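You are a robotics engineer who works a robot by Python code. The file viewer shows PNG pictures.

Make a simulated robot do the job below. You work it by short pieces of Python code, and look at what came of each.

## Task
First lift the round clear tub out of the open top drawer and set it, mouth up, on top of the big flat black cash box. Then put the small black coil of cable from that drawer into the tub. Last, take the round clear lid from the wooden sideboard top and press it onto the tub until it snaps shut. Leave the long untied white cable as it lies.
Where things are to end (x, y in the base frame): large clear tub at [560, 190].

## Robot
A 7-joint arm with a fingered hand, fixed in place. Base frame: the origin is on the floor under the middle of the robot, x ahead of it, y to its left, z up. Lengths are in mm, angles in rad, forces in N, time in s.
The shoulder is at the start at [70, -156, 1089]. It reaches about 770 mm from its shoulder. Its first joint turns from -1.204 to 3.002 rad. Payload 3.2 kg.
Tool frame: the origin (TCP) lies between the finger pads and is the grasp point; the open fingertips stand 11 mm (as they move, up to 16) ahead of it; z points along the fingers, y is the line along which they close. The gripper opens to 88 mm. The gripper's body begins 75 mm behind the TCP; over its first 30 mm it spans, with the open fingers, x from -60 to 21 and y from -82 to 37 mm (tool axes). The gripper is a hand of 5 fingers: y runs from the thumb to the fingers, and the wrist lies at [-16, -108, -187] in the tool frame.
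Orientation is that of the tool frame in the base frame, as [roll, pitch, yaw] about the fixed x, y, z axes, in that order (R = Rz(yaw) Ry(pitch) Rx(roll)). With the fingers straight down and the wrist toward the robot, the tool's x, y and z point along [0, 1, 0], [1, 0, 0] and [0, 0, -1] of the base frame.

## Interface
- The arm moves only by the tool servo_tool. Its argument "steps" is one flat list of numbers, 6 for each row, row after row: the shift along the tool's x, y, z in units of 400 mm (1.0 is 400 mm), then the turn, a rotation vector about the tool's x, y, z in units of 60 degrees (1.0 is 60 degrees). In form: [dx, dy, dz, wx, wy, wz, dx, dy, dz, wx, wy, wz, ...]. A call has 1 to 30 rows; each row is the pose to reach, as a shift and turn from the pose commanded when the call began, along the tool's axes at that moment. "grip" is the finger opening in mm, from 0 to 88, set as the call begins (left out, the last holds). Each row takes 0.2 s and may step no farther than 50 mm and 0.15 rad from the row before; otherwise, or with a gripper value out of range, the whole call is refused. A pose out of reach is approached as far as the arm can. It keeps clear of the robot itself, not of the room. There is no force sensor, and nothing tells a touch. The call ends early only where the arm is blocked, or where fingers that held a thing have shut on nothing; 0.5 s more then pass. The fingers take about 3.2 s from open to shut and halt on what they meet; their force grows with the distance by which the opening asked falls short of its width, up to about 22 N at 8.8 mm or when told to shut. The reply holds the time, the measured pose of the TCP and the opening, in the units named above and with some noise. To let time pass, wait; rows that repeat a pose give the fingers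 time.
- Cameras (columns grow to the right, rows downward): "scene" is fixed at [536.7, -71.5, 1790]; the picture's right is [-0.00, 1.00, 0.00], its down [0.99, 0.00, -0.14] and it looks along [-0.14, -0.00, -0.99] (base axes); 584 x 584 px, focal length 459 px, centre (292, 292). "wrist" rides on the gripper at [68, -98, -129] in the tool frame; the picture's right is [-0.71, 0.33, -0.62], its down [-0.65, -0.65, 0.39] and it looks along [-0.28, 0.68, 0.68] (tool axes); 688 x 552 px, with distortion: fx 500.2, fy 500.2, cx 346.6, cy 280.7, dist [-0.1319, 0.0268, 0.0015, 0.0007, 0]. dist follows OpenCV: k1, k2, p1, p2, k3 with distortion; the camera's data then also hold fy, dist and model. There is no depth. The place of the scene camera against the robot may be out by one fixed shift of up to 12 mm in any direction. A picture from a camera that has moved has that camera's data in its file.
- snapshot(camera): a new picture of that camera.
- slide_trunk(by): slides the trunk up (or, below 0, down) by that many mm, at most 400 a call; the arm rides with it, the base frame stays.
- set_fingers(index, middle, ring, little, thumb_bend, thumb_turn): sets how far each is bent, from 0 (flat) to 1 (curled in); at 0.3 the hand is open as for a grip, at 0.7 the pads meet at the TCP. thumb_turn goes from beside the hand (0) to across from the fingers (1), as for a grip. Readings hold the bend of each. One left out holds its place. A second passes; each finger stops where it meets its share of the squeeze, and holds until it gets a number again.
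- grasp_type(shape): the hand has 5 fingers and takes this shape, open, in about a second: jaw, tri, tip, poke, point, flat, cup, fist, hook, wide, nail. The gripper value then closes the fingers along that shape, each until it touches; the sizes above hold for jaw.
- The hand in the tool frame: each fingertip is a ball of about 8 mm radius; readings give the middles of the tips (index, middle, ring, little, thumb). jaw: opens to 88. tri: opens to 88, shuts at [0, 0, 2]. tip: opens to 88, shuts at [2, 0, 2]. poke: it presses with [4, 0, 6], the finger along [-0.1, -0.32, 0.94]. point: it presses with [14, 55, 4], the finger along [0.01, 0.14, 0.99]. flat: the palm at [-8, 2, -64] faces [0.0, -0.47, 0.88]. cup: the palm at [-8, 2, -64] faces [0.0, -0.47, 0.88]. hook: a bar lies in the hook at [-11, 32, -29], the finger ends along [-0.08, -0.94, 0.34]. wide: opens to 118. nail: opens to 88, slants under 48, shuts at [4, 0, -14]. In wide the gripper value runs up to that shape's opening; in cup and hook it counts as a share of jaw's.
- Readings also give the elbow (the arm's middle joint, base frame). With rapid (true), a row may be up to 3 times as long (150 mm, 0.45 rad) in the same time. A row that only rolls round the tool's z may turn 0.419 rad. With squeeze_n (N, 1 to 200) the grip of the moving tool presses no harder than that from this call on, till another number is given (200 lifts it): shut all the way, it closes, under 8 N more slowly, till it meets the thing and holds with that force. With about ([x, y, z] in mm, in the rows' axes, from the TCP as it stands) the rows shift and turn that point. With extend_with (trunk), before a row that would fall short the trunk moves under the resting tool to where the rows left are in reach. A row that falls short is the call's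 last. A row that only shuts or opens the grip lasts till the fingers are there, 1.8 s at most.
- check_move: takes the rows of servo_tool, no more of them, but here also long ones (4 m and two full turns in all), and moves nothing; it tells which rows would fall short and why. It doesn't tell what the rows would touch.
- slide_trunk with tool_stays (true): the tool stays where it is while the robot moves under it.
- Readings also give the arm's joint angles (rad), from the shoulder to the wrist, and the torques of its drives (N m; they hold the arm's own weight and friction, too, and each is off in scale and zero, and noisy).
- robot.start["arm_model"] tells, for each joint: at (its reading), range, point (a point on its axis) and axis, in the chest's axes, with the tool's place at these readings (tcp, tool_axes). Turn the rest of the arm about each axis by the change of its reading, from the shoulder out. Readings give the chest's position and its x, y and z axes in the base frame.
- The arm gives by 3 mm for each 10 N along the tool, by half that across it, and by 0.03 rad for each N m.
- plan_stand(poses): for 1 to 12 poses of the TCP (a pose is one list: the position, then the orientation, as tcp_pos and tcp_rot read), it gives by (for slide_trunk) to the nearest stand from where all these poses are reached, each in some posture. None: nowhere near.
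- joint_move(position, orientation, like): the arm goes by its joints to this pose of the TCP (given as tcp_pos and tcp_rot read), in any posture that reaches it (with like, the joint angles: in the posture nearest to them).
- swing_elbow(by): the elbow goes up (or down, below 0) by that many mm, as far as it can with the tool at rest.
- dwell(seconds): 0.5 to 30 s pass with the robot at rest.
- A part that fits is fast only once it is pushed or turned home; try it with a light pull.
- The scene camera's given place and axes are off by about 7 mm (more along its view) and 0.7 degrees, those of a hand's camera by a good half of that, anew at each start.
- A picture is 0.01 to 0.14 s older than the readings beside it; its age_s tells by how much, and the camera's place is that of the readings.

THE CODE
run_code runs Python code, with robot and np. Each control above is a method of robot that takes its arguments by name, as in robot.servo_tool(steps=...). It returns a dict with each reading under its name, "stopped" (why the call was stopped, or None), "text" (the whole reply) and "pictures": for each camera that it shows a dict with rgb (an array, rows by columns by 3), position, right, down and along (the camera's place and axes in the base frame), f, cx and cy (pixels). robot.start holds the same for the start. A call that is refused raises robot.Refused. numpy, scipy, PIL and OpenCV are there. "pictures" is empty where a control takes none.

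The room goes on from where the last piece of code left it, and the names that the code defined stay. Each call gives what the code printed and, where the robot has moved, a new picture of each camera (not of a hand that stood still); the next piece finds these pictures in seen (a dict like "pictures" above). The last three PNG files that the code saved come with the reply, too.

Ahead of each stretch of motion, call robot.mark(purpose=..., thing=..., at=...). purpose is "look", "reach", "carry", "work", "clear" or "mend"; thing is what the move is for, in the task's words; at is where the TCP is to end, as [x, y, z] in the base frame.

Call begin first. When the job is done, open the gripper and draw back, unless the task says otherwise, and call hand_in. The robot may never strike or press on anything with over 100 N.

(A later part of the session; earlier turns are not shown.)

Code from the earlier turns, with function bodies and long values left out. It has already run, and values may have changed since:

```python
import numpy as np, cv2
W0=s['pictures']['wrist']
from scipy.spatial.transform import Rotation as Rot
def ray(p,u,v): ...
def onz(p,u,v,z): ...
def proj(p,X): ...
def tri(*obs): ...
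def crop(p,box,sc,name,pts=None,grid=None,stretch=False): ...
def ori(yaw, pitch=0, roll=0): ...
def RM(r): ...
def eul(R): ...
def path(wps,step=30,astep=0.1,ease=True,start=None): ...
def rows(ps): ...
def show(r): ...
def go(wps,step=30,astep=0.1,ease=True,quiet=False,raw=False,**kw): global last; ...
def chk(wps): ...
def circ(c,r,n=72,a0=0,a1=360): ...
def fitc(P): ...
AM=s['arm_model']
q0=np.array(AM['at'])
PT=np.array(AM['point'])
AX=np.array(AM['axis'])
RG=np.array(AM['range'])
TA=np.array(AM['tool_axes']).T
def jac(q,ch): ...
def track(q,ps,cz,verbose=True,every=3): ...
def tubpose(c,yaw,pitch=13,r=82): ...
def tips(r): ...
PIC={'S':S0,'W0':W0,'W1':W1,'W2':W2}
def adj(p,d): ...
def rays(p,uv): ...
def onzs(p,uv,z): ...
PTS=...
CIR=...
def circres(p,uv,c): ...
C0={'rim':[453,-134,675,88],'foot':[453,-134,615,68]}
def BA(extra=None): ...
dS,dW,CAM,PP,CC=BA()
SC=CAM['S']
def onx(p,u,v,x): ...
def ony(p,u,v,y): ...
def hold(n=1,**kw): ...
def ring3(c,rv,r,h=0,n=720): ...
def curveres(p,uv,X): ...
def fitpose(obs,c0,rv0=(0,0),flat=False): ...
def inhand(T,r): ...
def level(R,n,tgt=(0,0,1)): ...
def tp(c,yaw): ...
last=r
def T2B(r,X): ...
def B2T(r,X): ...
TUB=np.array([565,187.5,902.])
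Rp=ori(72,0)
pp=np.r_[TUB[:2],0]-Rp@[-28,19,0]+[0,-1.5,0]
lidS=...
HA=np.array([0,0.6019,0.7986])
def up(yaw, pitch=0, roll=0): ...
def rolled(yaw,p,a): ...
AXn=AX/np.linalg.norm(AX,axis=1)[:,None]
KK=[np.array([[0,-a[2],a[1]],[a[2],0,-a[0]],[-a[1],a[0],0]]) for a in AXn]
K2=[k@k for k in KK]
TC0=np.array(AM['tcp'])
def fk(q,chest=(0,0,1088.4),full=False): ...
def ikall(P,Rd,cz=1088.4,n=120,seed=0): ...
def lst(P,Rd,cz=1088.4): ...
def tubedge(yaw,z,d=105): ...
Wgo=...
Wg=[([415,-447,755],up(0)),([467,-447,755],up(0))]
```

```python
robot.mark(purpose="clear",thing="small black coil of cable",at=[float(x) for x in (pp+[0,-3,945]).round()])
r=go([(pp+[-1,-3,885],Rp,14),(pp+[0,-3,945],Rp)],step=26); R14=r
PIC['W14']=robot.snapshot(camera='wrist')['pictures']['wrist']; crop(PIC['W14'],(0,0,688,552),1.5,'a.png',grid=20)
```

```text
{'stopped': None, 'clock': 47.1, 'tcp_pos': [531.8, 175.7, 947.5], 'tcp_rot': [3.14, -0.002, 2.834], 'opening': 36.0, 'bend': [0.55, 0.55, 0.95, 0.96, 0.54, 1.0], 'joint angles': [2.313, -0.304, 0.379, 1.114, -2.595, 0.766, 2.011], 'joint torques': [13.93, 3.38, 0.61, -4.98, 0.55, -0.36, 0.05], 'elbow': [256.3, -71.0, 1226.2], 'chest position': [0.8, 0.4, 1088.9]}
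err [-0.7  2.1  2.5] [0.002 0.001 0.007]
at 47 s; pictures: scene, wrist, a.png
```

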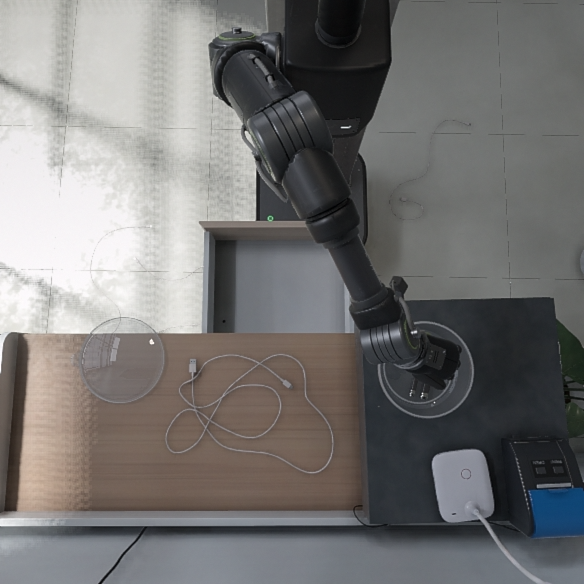

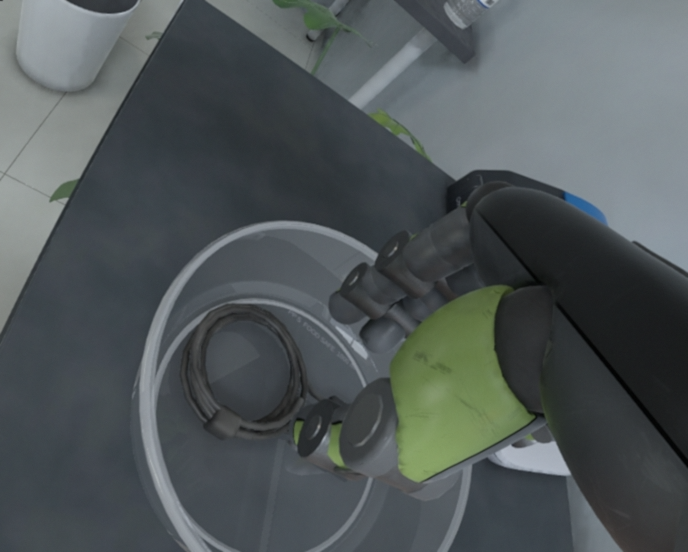

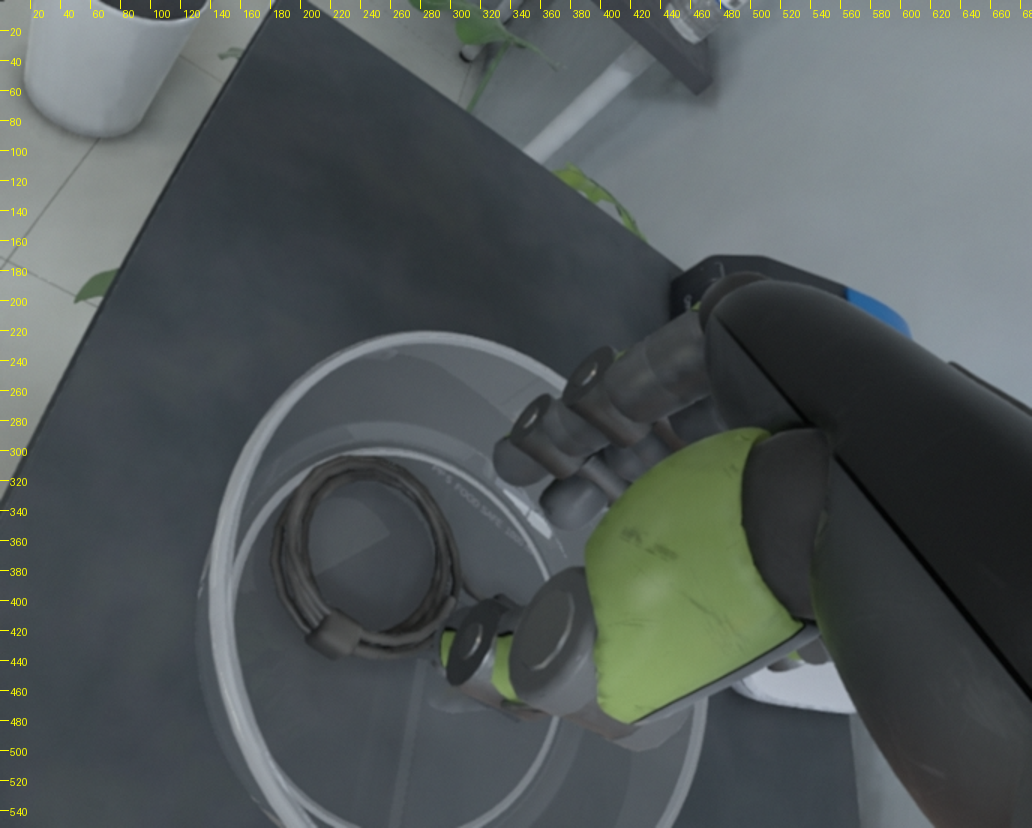

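```python
Wgo=[([545,40,965],rolled(62,8,-25)),([530,-200,905],rolled(44,14,-100)),([440,-405,835],rolled(12,15,-168)),([408,-447,800],up(0))]
print(len(path(Wgo,38,0.125)))
r=robot.check_move(steps=rows(path(Wgo,38,0.125))); print(r['text'])
if 'every row' in r['text']:
    robot.mark(purpose="reach",thing="round clear lid",at=[468,-447,755])
    r=go(Wgo,step=38,astep=0.125,grip=44); print(r['fingertips'])
```

```text
24
every row is in reach
fingertips at the last pose, as now bent (base frame): [[411.0, -455.0, 776.0], [411.0, -437.0, 776.0], [361.0, -418.0, 806.0], [355.0, -404.0, 808.0], [410.0, -446.0, 827.0]]
{'stopped': None, 'clock': 52.8, 'tcp_pos': [407.8, -443.0, 801.4], 'tcp_rot': [-1.572, 0.001, -1.563], 'opening': 43.3, 'bend': [0.5, 0.5, 0.95, 0.96, 0.51, 1.0], 'joint angles': [2.656, 0.916, -0.822, 1.951, -1.281, 0.728, -2.962], 'joint torques': [6.4, -9.09, 2.04, -1.37, 0.18, 0.87, -0.02], 'elbow': [150.4, -366.7, 1200.7], 'chest position': [-0.3, -2.8, 1088.5]}
err [-0.2  4.   1.4] [0.001 0.001 0.008]
[[8.4, 29.8, 3.6], [-9.4, 29.9, 3.2], [-28.3, -4.9, -47.0], [-41.8, -6.9, -52.9], [0.0, -30.5, 2.0]]
at 53 s; pictures: scene, wrist
```

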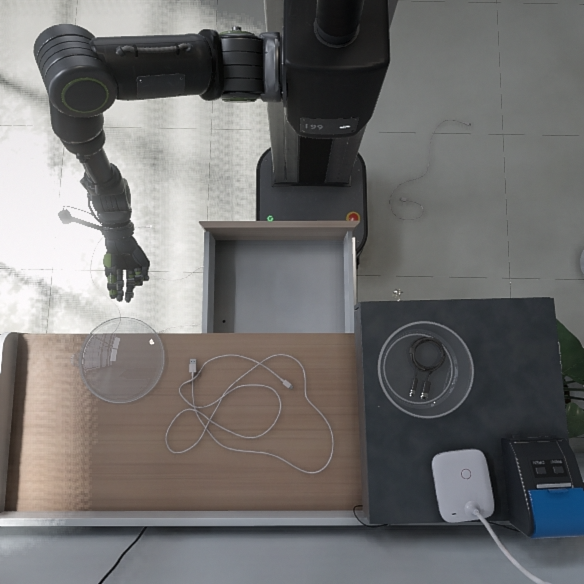

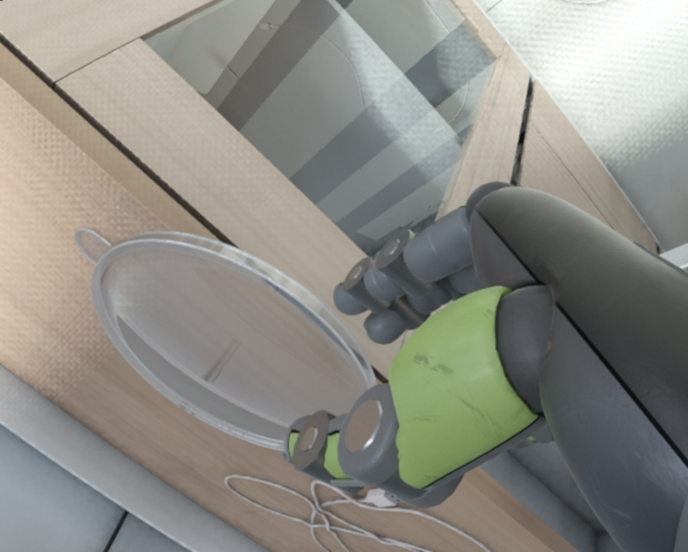

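```python
PIC['W15']=seen['wrist']; W15=adj(seen['wrist'],dW); S15=adj(seen['scene'],dS); R15=last
crop(W15,(60,205,400,470),3.6,'a.png',grid=20,stretch=(60,230))
crop(W15,(200,450,500,552),4,'b.png',grid=10,pts=[proj(W15,[PP[k] for k in ('x1','x2','x3','x4','usbhole')])],stretch=(60,230))
crop(W0,(135,215,330,410),5.5,'c.png',grid=10,pts=[proj(CAM['W0'],circ([549,-446,749],94,36)),proj(CAM['W0'],circ([549,-446,757],94,36))],stretch=(80,220))
```

```text
at 53 s; pictures: a.png, b.png, c.png
```

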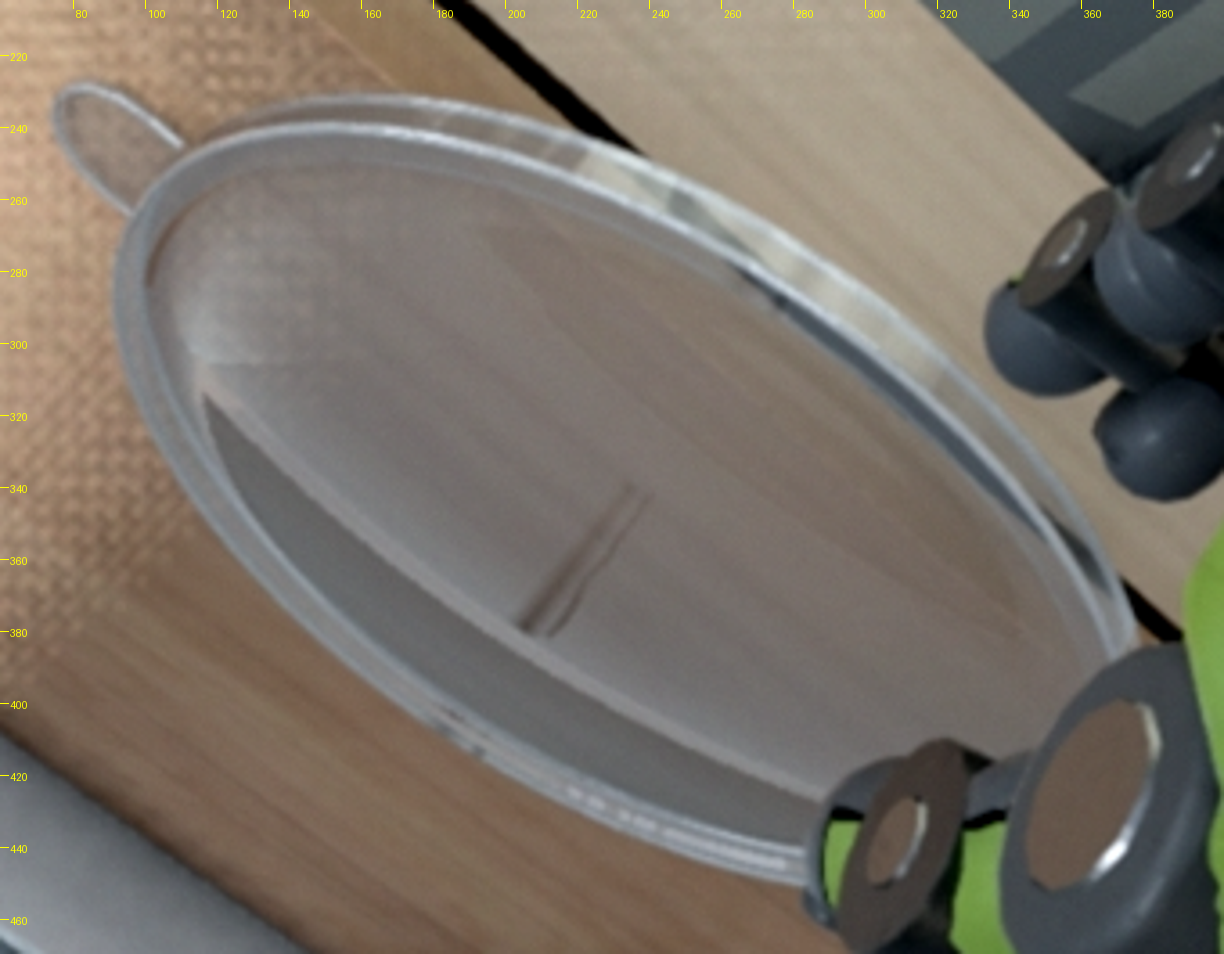

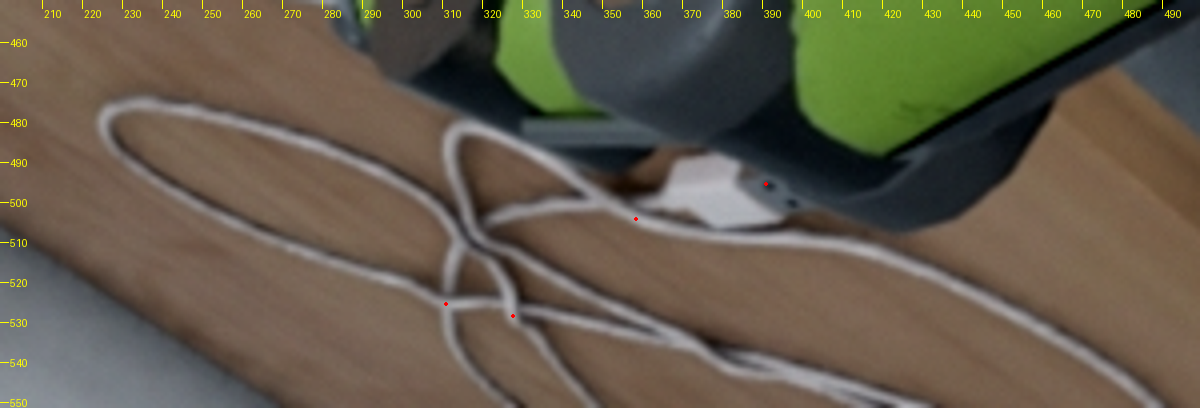

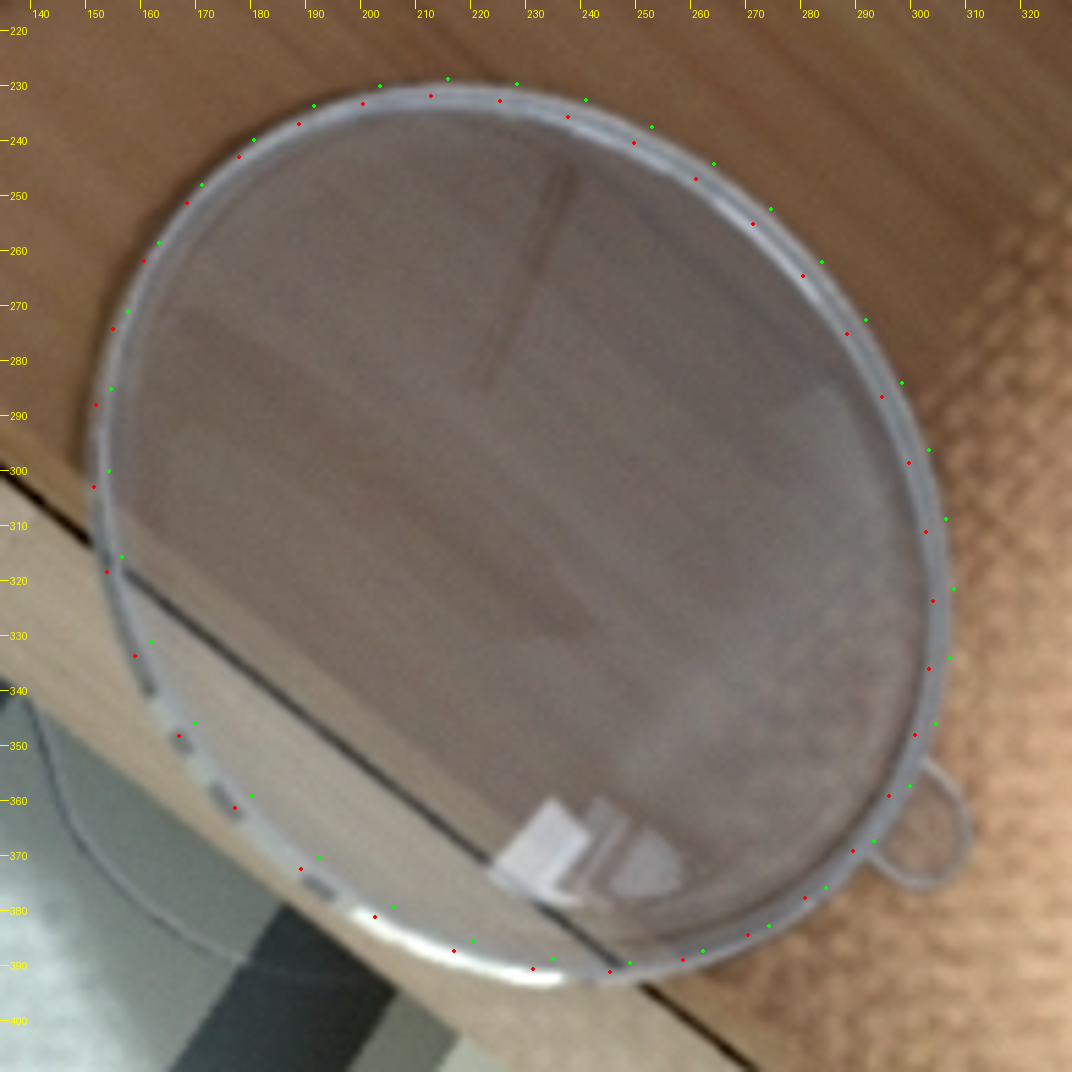

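```python
PTS['usbhole'].append(('W15',391.7,496)); PTS['x3'].append(('W15',327.8,526.8)); PTS['x4'].append(('W15',311,525.3))
PTS['boxback'].append(('W6',531.8,482.3)); PTS['spot']=[('S',378.3,405.9),('W6',380.3,467.8)]
CIR['lidtop']=[('W15',[(155,239.5),(200,246.5),(250,269),(300,304),(345,347),(368,381),(91.5,288),(103,328),(135,371),(190,414),(240,439.5),(280,450),(100,259),(125,242)]),
 ('W0',[(217,229.8),(250,237),(280,259),(300,293),(307.5,325),(302,353),(188,236)]),('S',[(78.7,359),(84,380),(98,395.5),(83,343),(120,403)])]
CIR['lidbot']=[('W15',[(162,230.5),(200,236),(250,255),(300,288),(345,335),(372,373)]),('W0',[(150.3,295),(153.5,320),(165,348),(190,376),(215,389),(240,393.7),(158,262)]),('S',[(163.8,356),(159,337),(158,379),(145,323)])]
C0['lidtop']=[549,-446,756,94]; C0['lidbot']=[549,-446,749,94]
CIR['rim2']=[('S',[(423,321.7),(400,327.4),(385,342.5),(378.6,368),(385,392.5),(402,410),(428,416.6),(452,409.5),(467,393),(472.5,370),(466,346),(448,328.3)]),
 ('W8',[(188,155.5),(230,165),(280,196),(320,232),(345,260),(384.5,345),(375,376),(345,387),(300,376),(250,347),(200,298),(163,243),(148.5,197),(157,169)])]
CIR['foot2']=[('S',[(416,333.7),(393,342.5),(383.3,367),(394,393),(419,402.5),(442,393),(451.3,369),(441,344)]),('W8',[(175,236.5),(220,248.5),(260,277),(287.5,302),(308,362),(265,409.5),(210,392),(152.5,340.5),(130,280),(140,250)])]
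C0['rim2']=[565,187,902,89]; C0['foot2']=[565,187,847,68]
PICALL=dict(PIC); PIC={k:PICALL[k] for k in ['S','W0','W1','W2','W6','W8','W15']}
def ex(cams,P,C): return np.r_[(C['lidtop'][:2]-C['lidbot'][:2])/.1,(C['rim'][3]-C['rim2'][3])/.2,(C['foot'][3]-C['foot2'][3])/.2,(C['rim2'][:2]-C['foot2'][:2])/.2,(P['spot'][2]-P['boxback'][2])/.3]
dS,dW,CAM,PP,CC=BA(ex); SC=CAM['S']
W15=CAM['W15']
for uv in [(140,205),(170,228)]: print(onz(W15,*uv,CC['lidbot'][2]).round(1))
print(onx(W15,200,222,490), onz(SC,180,333,749))
```

```text
rms 0.64 S [ 6.3  4.7  4.9 -1.1 -1.2  6.5] W [-0.1  0.6 -1.4 -2.9 -2.3 -5.9]
dot [ 451.1 -243.1  610.5] [1.6 0.8 2. ]
usbhole [ 551.3 -291.9  754.3] [1.6 0.7 1.3]
x1 [ 556.8 -141.5  750.1] [1.7 1.1 2.1]
x2 [ 590.3 -288.6  755.8] [1.8 0.8 1.5]
x3 [ 679.4 -249.2  750.7] [1.9 0.9 1.6]
x4 [ 695.6 -256.9  752.4] [2.  0.9 1.6]
usbc [601.6 -79.6 752.4] [1.8 1.2 2. ]
boxback [860.8  81.  845.5] [2.3 1.5 1.2]
plugA [423.4  26.2 614.3] [1.4 1.7 1.7]
plugC [423.5   2.2 614.1] [1.4 1.6 1.7]
tie [360.5 -16.7 616.5] [1.2 1.6 1.8]
spot [640.6 104.1 845.6] [1.8 1.3 1.2]
rim [ 457.2 -130.   665.4   88.9] [1.4 1.  1.4 0.4]
foot [ 457.1 -129.9  610.8   68.6] [1.5 1.1 1.7 0.3]
lidtop [ 546.4 -446.8  756.3   93.8] [1.6 0.6 1.4 0.4]
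lidbot [ 546.4 -446.8  750.1   94.4] [1.6 0.6 1.7 0.7]
rim2 [565.2 185.4 901.1  89. ] [1.5 1.6 1.1 0.4]
foot2 [565.2 185.3 847.2  68.7] [1.5 1.6 1.4 0.3]
[ 487.  -539.6  750.1]
[ 484.9 -521.6  750.1]
[ 490.         -512.96818776  730.78267437] [ 489.17449492 -319.21351455  749.        ]
at 53 s; pictures: none, as the robot has not moved
```

```python
W=[([422,-450,760],up(0),18),([434,-450.5,755.5],up(0),14),([464,-450.5,755.5],up(0),12)]
print(robot.check_move(steps=rows(path(W)))['text'])
robot.mark(purpose="reach",thing="round clear lid",at=[464,-450,756])
r=go(W); print(r['fingertips'])
```

```text
every row is in reach
fingertips at the last pose, as now bent (base frame): [[467.0, -458.0, 727.0], [467.0, -440.0, 727.0], [417.0, -421.0, 762.0], [411.0, -407.0, 764.0], [466.0, -449.0, 787.0]]
{'stopped': None, 'clock': 55.0, 'tcp_pos': [465.6, -448.3, 757.2], 'tcp_rot': [-1.572, 0.001, -1.566], 'opening': 43.3, 'bend': [0.5, 0.5, 0.95, 0.96, 0.51, 1.0], 'joint angles': [2.264, 1.009, -0.41, 1.682, -1.22, 0.648, -2.944], 'joint torques': [8.43, -6.87, 1.58, -2.12, 0.1, 0.97, 0.01], 'elbow': [181.6, -373.9, 1147.5], 'chest position': [-0.1, -2.9, 1088.1]}
err [1.6 2.2 1.7] [0.001 0.001 0.005]
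[[8.4, 29.8, 3.6], [-9.4, 29.9, 3.2], [-28.3, -4.9, -47.0], [-41.8, -6.9, -52.9], [0.0, -30.5, 2.0]]
at 55 s; pictures: scene, wrist
```

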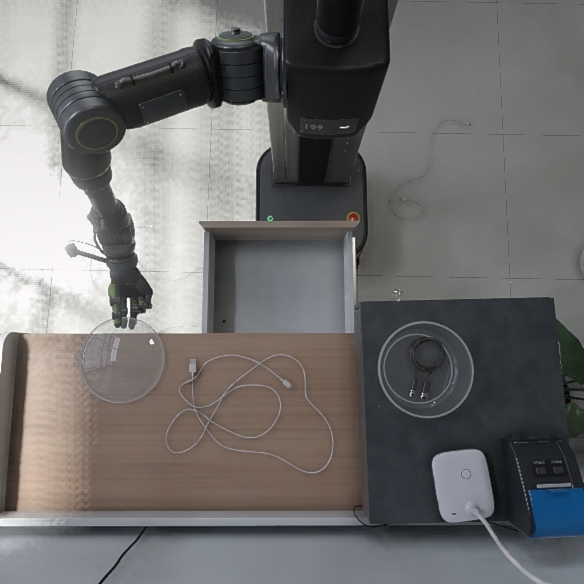

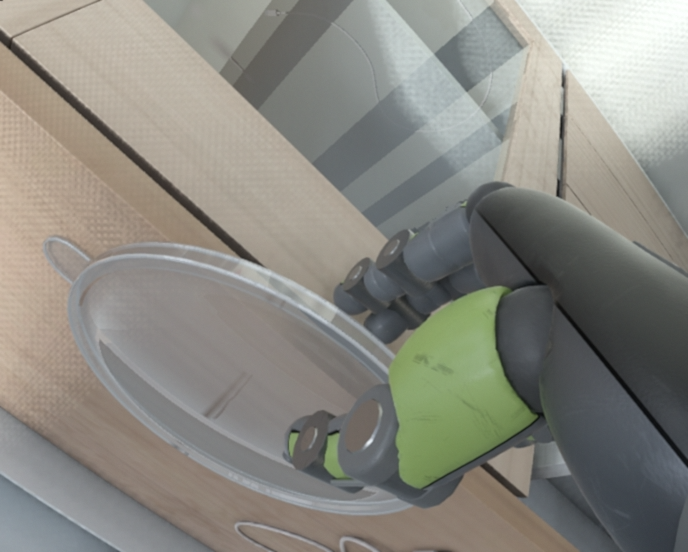

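```python
W16=adj(seen['wrist'],dW); R16=last
crop(W16,(30,215,430,530),3,'a.png',grid=20,pts=[proj(W16,circ(CC['lidtop'][:3],93.8,48)),proj(W16,circ(CC['lidbot'][:3],94.4,48))],stretch=(60,230))
r=hold(1,grip=0,squeeze_n=16); print(r['fingertips'])
```

```text
{'stopped': None, 'clock': 57.7, 'tcp_pos': [465.6, -448.3, 757.6], 'tcp_rot': [-1.569, 0.002, -1.566], 'opening': 0.4, 'bend': [0.7, 0.71, 0.99, 1.0, 0.68, 1.0], 'joint angles': [2.264, 1.012, -0.408, 1.681, -1.22, 0.651, -2.944], 'joint torques': [7.02, -6.04, 1.75, -1.68, 0.09, 0.68, -0.04], 'elbow': [179.9, -371.8, 1145.7], 'chest position': [-0.1, -2.8, 1088.1]}
err [1.6 2.2 2.1] [ 0.002 -0.002  0.005]
[[7.6, 5.0, 0.3], [-9.6, 4.5, 1.5], [-28.0, -4.5, -52.5], [-41.2, -7.1, -56.7], [-0.7, -9.8, 2.1]]
at 58 s; pictures: scene, wrist, a.png
```

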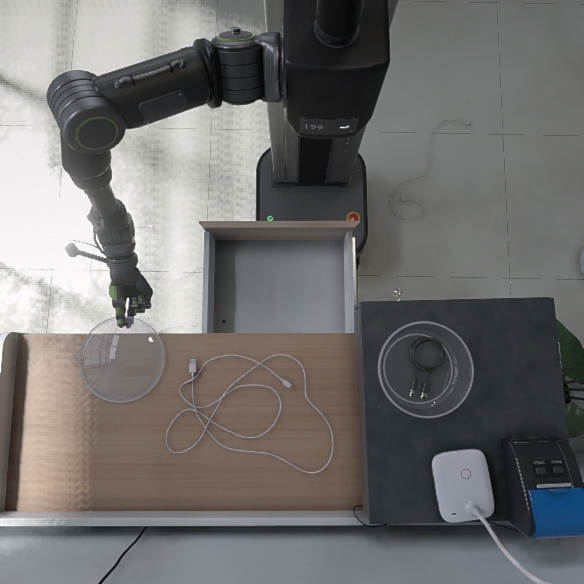

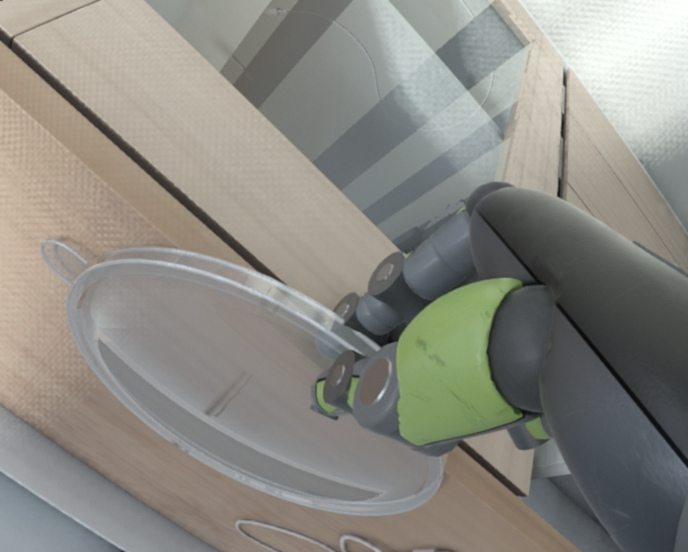

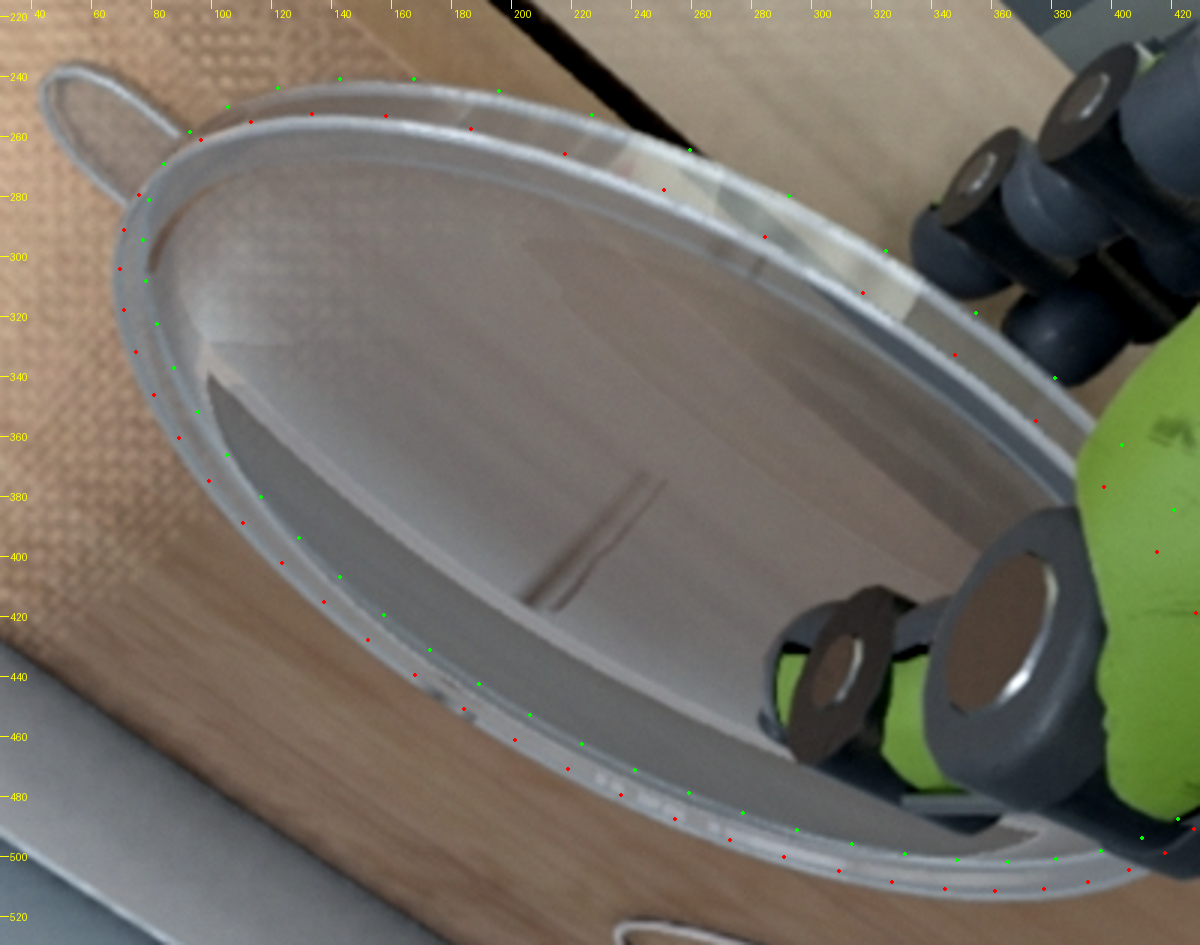

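```python
robot.mark(purpose="carry",thing="round clear lid",at=[466,-448,815])
r=go([([464,-450.5,775],up(0,1),8),([466,-448,815],up(4,2),14)]); print(r['fingertips'])
```

```text
{'stopped': None, 'clock': 59.8, 'tcp_pos': [466.7, -446.5, 817.3], 'tcp_rot': [-1.535, 0.0, -1.504], 'opening': 0.4, 'bend': [0.71, 0.71, 1.0, 1.0, 0.68, 1.0], 'joint angles': [2.489, 0.855, -0.634, 1.792, -1.332, 0.724, -2.789], 'joint torques': [8.03, -8.17, 1.65, -2.27, 0.28, 0.98, 0.04], 'elbow': [179.8, -353.9, 1193.7], 'chest position': [-0.6, -1.5, 1088.4]}
err [0.7 1.5 2.3] [ 0.    -0.001 -0.003]
[[7.6, 5.0, 0.3], [-9.9, 4.0, 3.4], [-27.9, -4.9, -54.8], [-40.2, -7.1, -59.0], [-0.4, -9.8, 2.3]]
at 60 s; pictures: scene, wrist
```

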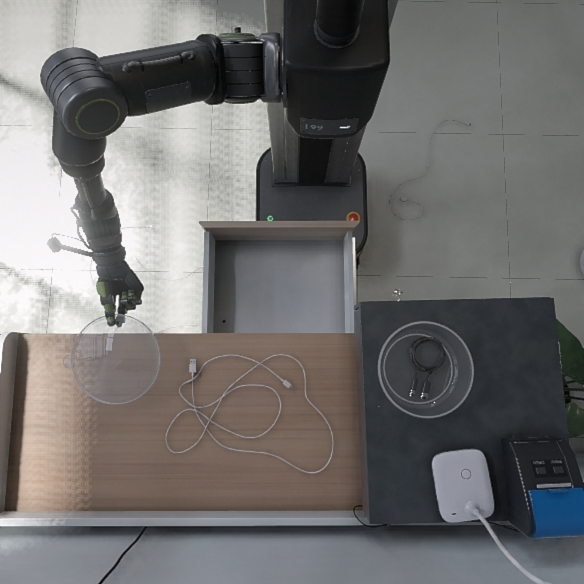

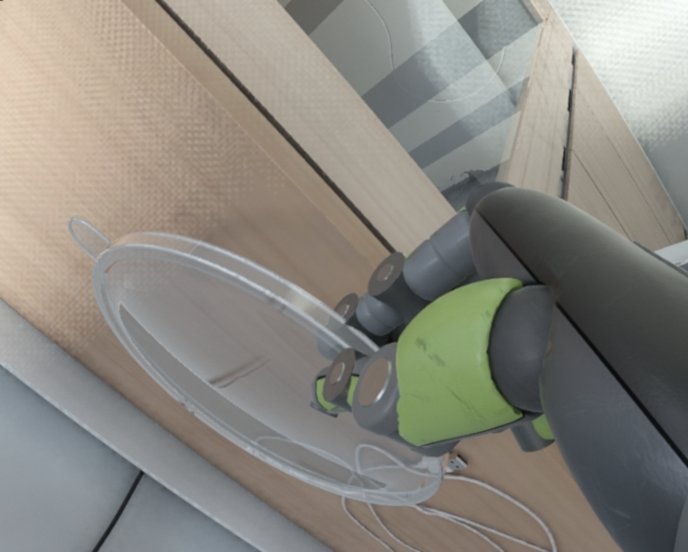

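```python
W17=adj(seen['wrist'],dW); S17=adj(seen['scene'],dS); R17=last
crop(W17,(60,205,460,520),3,'a.png',grid=20,stretch=(60,230))
crop(S17,(50,295,180,415),8,'b.png',grid=10,pts=[proj(S17,tips(R17))])
```

```text
at 60 s; pictures: a.png, b.png
```

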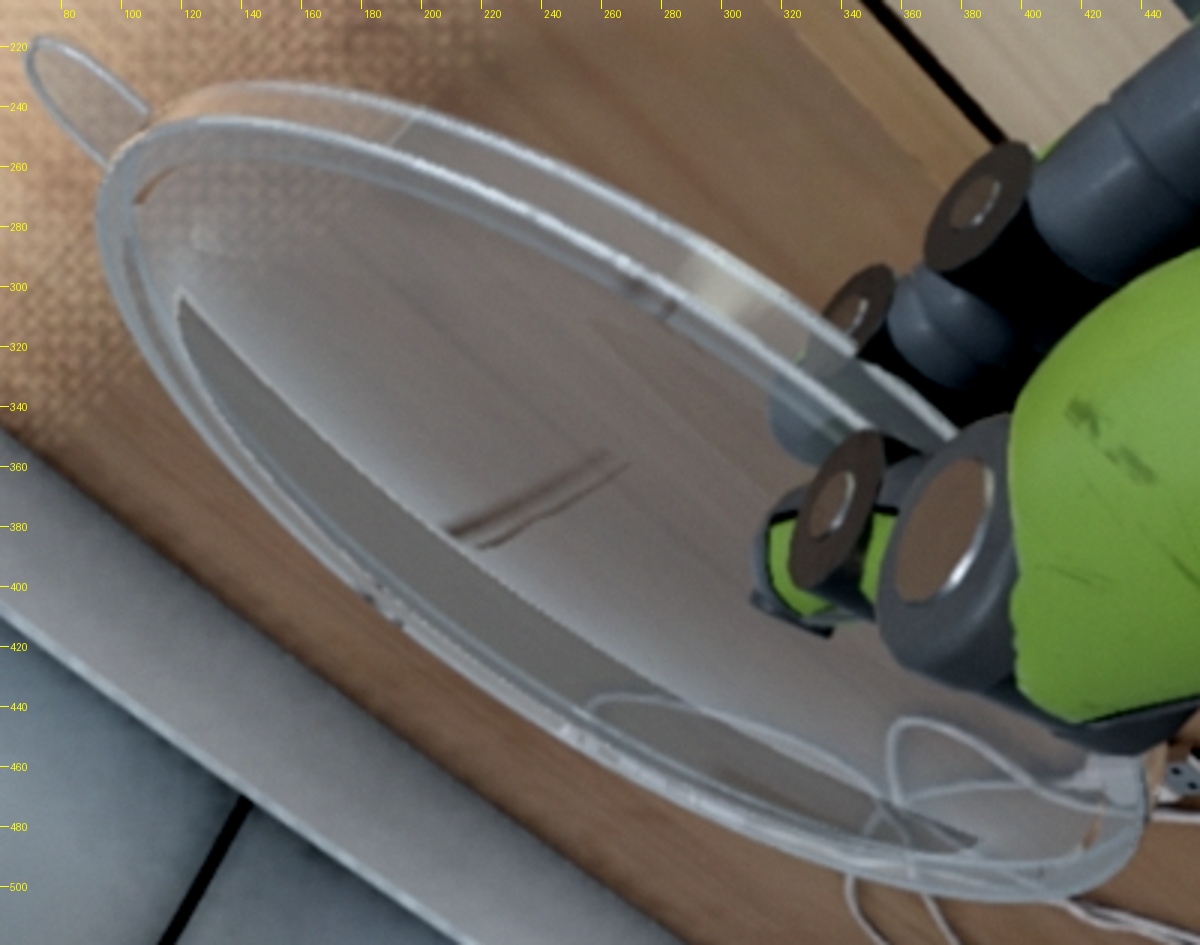

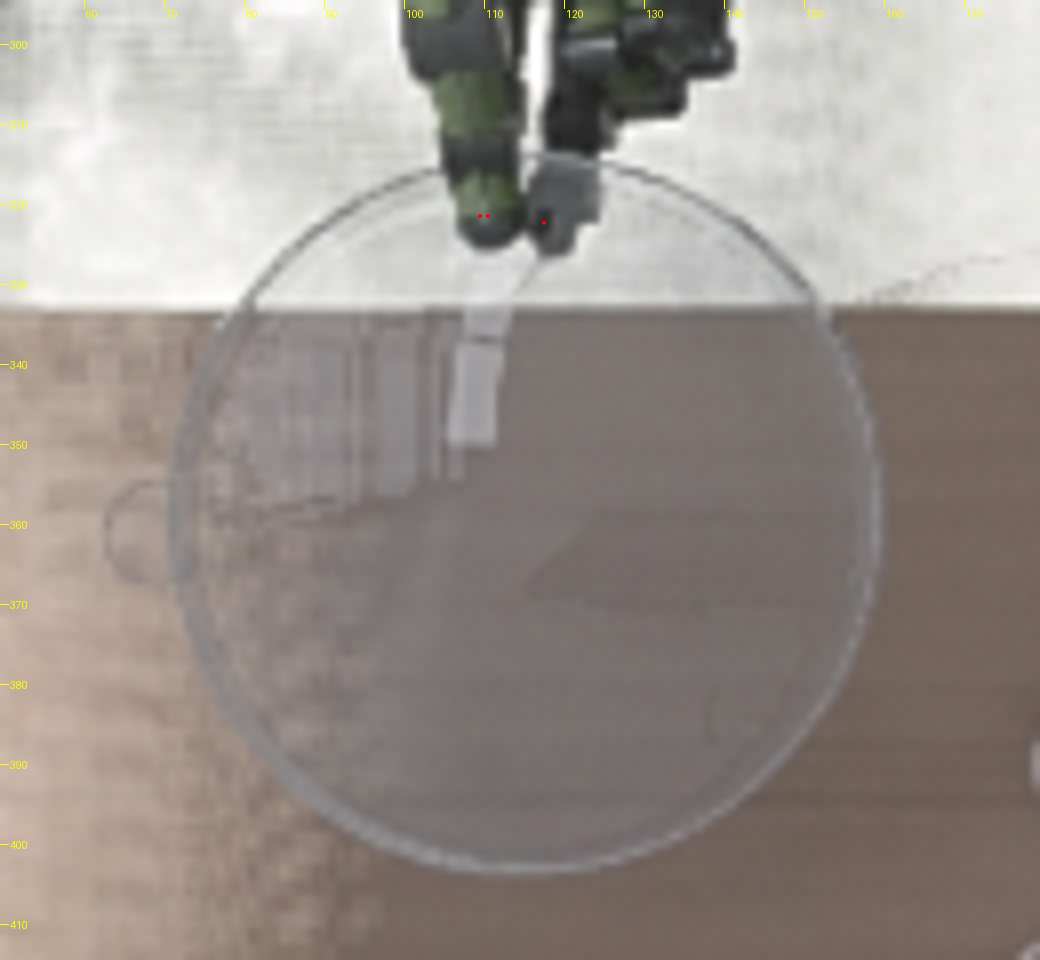

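```python
LT=(93.8,0); LB=(94.2,-6.5)
obs=[(W17,LT,[(135,244.5),(180,252),(230,272),(290,306),(345,346),(91.5,277),(103,318),(140,368),(200,417),(270,464),(340,494),(400,505),(430,496),(441,472),(100,255)]),
(W17,LB,[(155,232),(200,242),(250,264),(300,291),(375,347)]),
(S17,LT,[(70.3,359),(76,381),(90,396.5),(114,403.7),(75,339),(94,319.5)]),(S17,LB,[(159.6,358),(153,382),(138,397.5),(153,334),(138,319.3)])]
L17=fitpose(obs,[547,-441,810],(0,.1))
lc,ln=inhand(L17,R17); print(lc,ln)
def lp(c,yaw,tilt=0):
    # lid's top centre at c; tilt>0: far side up
    u=np.array([np.cos(np.radians(yaw)),np.sin(np.radians(yaw)),0]); t=np.radians(tilt)
    R=level(up(yaw),ln,np.array([0,0,1])*np.cos(t)-u*np.sin(t)); return (np.array(c,float)-R@lc,R)
TUB=CC['rim2'][:3].copy()
for YW in (55,65):
    U=np.array([np.cos(np.radians(YW)),np.sin(np.radians(YW)),0])
    W=[lp([565,-340,895],22),lp([580,-150,945],48),lp(TUB-U*35+[0,0,44],YW),lp(TUB-U*27+[0,0,30],YW)]
    print([w[0].round() for w in W]); chk(W+[lp(TUB-U*25+[0,0,8],YW),lp(TUB-U*55+[0,0,0],YW)])
    q=track(last['joint angles'],path(W,26),1088.4,every=5)
```

```text
fit [ 545.6 -439.5  812.3] tilt deg [1.5 6.5] rms 0.68
[-1.68037232  7.83263125 78.99883374] [ 0.03320073 -0.98873119  0.14597377]
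[array([ 492., -371.,  891.]), array([ 528., -210.,  941.]), array([501.,  91., 941.]), array([506.,  97., 927.])]
every row is in reach
fingertips at the last pose, as now bent (base frame): [[496.0, 72.0, 893.0], [483.0, 85.0, 894.0], [434.0, 47.0, 894.0], [421.0, 51.0, 895.0], [489.0, 77.0, 908.0]]
[ 469. -439.  823.] e 0.0 [ 2.44  0.81 -0.63  1.78 -1.35  0.79 -2.75] el [ 189. -346. 1196.] wr [ 277. -443.  922.]
[ 497. -348.  898.] e 0.0 [ 2.43  0.47 -0.67  1.88 -1.43  1.1  -2.66] el [ 225. -283. 1236.] wr [ 308. -418.  977.]
[ 523. -233.  934.] e 0.0 [ 2.43  0.21 -0.55  1.9  -1.52  1.2  -2.57] el [ 244. -222. 1255.] wr [ 366. -359. 1013.]
[ 519. -111.  941.] e 0.0 [ 2.52  0.03 -0.32  2.08 -1.36  1.08 -2.63] el [ 235. -170. 1276.] wr [ 376. -253. 1020.]
[508.  12. 941.] e 0.0 [ 2.59 -0.11  0.02  2.16 -1.08  0.89 -2.71] el [ 223. -127. 1284.] wr [ 372. -137. 1020.]
[506.  97. 927.] e 0.0 [ 2.53 -0.22  0.24  2.07 -0.85  0.77 -2.8 ] el [ 230.  -95. 1270.] wr [ 375.  -56. 1006.]
[array([ 492., -371.,  891.]), array([ 528., -210.,  941.]), array([518.,  81., 941.]), array([522.,  88., 927.])]
every row is in reach
fingertips at the last pose, as now bent (base frame): [[517.0, 62.0, 893.0], [502.0, 72.0, 894.0], [460.0, 26.0, 894.0], [447.0, 28.0, 895.0], [509.0, 65.0, 908.0]]
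[ 469. -439.  824.] e 0.0 [ 2.44  0.81 -0.63  1.78 -1.35  0.79 -2.75] el [ 189. -346. 1196.] wr [ 277. -443.  922.]
[ 498. -345.  899.] e 0.0 [ 2.43  0.47 -0.67  1.88 -1.44  1.1  -2.66] el [ 225. -282. 1237.] wr [ 310. -416.  978.]
[ 524. -227.  936.] e 0.0 [ 2.43  0.21 -0.54  1.9  -1.53  1.2  -2.56] el [ 243. -220. 1256.] wr [ 370. -356. 1015.]
[ 524. -101.  941.] e 0.0 [ 2.49  0.04 -0.3   2.02 -1.43  1.09 -2.6 ] el [ 240. -173. 1270.] wr [ 392. -253. 1020.]
[520.  25. 941.] e 0.0 [ 2.51 -0.04  0.02  2.01 -1.33  0.89 -2.61] el [ 239. -144. 1272.] wr [ 408. -142. 1020.]
[522.  88. 927.] e 0.0 [ 2.41 -0.04  0.2   1.91 -1.3   0.75 -2.66] el [ 255. -139. 1255.] wr [ 420.  -85. 1006.]
at 60 s; pictures: scene, wrist
```

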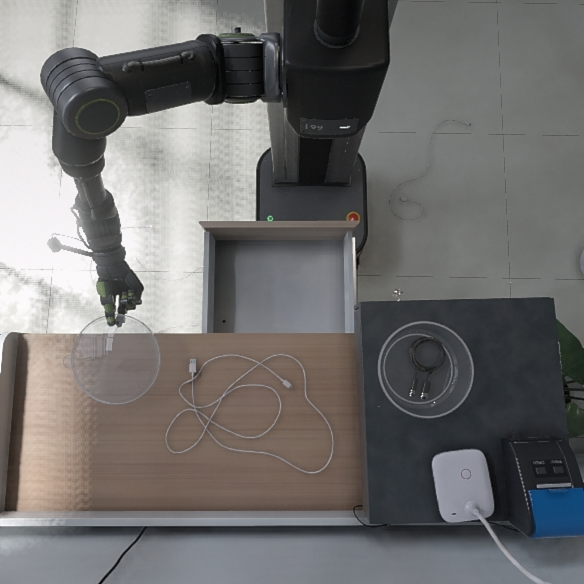

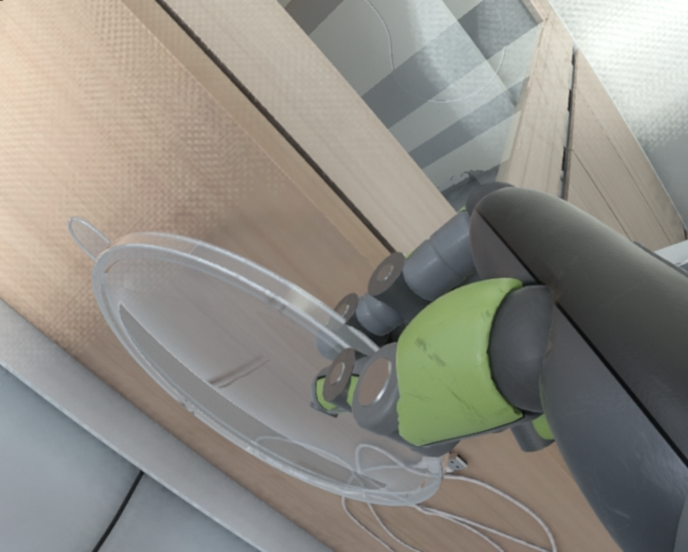

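```python
YW=62; U=np.array([np.cos(np.radians(YW)),np.sin(np.radians(YW)),0]); V=np.array([-U[1],U[0],0])
W=[lp([565,-340,895],22),lp([580,-150,945],48),lp(TUB-U*42+[0,0,42],YW),lp(TUB-U*28+[0,0,26],YW)]
robot.mark(purpose="carry",thing="round clear lid",at=[float(x) for x in lp(TUB-U*26+[0,0,8],YW)[0].round()])
r=go(W,step=24); print(r['fingertips'])
```

```text
{'stopped': None, 'clock': 66.2, 'tcp_pos': [515.7, 91.4, 924.7], 'tcp_rot': [-1.424, -0.032, -0.485], 'opening': 0.6, 'bend': [0.71, 0.71, 1.0, 1.0, 0.68, 1.0], 'joint angles': [2.384, 0.131, 0.325, 1.972, -1.222, 0.576, -2.841], 'joint torques': [11.59, 1.08, 2.62, -2.77, 0.22, 1.15, -0.01], 'elbow': [257.5, -179.8, 1249.3], 'chest position': [1.7, -0.7, 1088.4]}
err [-0.5  1.5  1.3] [0.001 0.001 0.006]
[[7.6, 5.0, 0.3], [-9.9, 4.0, 3.4], [-28.6, -2.8, -56.3], [-42.0, -4.6, -59.7], [-0.8, -9.5, 1.2]]
at 66 s; pictures: scene, wrist
```

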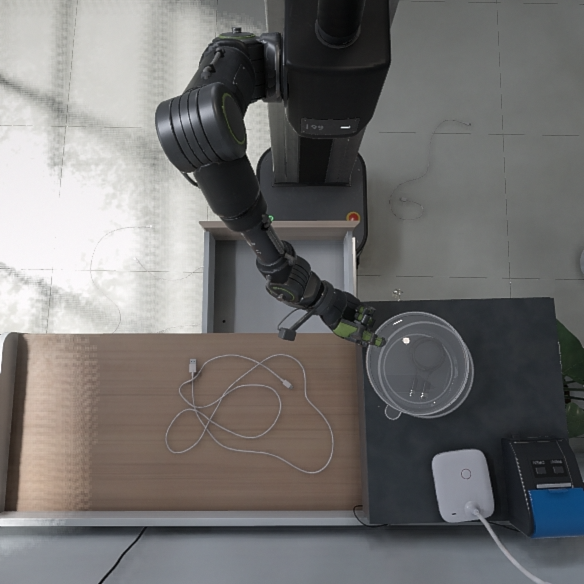

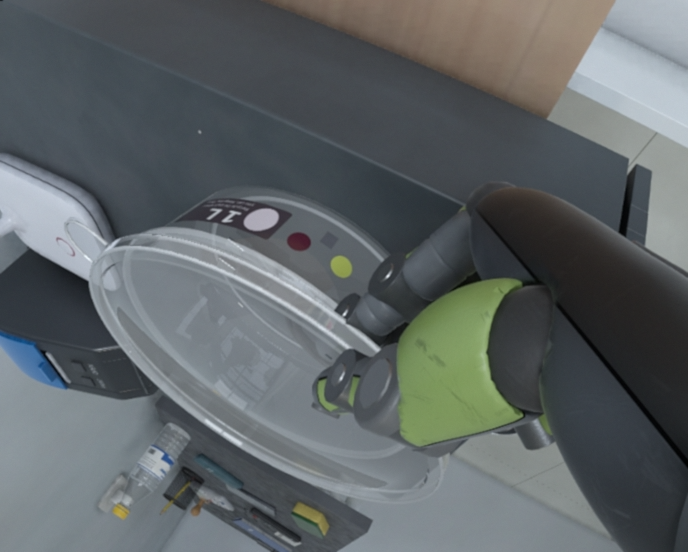

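```python
PICALL['W18']=seen['wrist']; W18=adj(seen['wrist'],dW); S18=adj(seen['scene'],dS); R18=last
def lidpose(r):
    n=RM(r)@ln; v=np.cross([0,0,1],n); return np.r_[RM(r)@lc+r['tcp_pos'],v[:2]]
L=lidpose(R18); print(L)
def ov(p,L,T,n=48): return [proj(p,ring3(L[:3],L[3:],*LT,n=n)),proj(p,circ(T,89,n)),proj(p,circ(T-[0,0,54.2],68.6,n))]
crop(W18,(60,170,460,520),3,'a.png',grid=20,pts=ov(W18,L,TUB),stretch=(40,220))
crop(S18,(355,300,485,425),8,'b.png',grid=10,pts=ov(S18,L,TUB),stretch=(20,200))
print(proj(W18,PP['spot']))
```

```text
[5.51074355e+02 1.62389959e+02 9.28451032e+02 7.55135907e-04
 9.66205216e-04]
[[199.87771779 127.51276292]]
at 66 s; pictures: a.png, b.png
```

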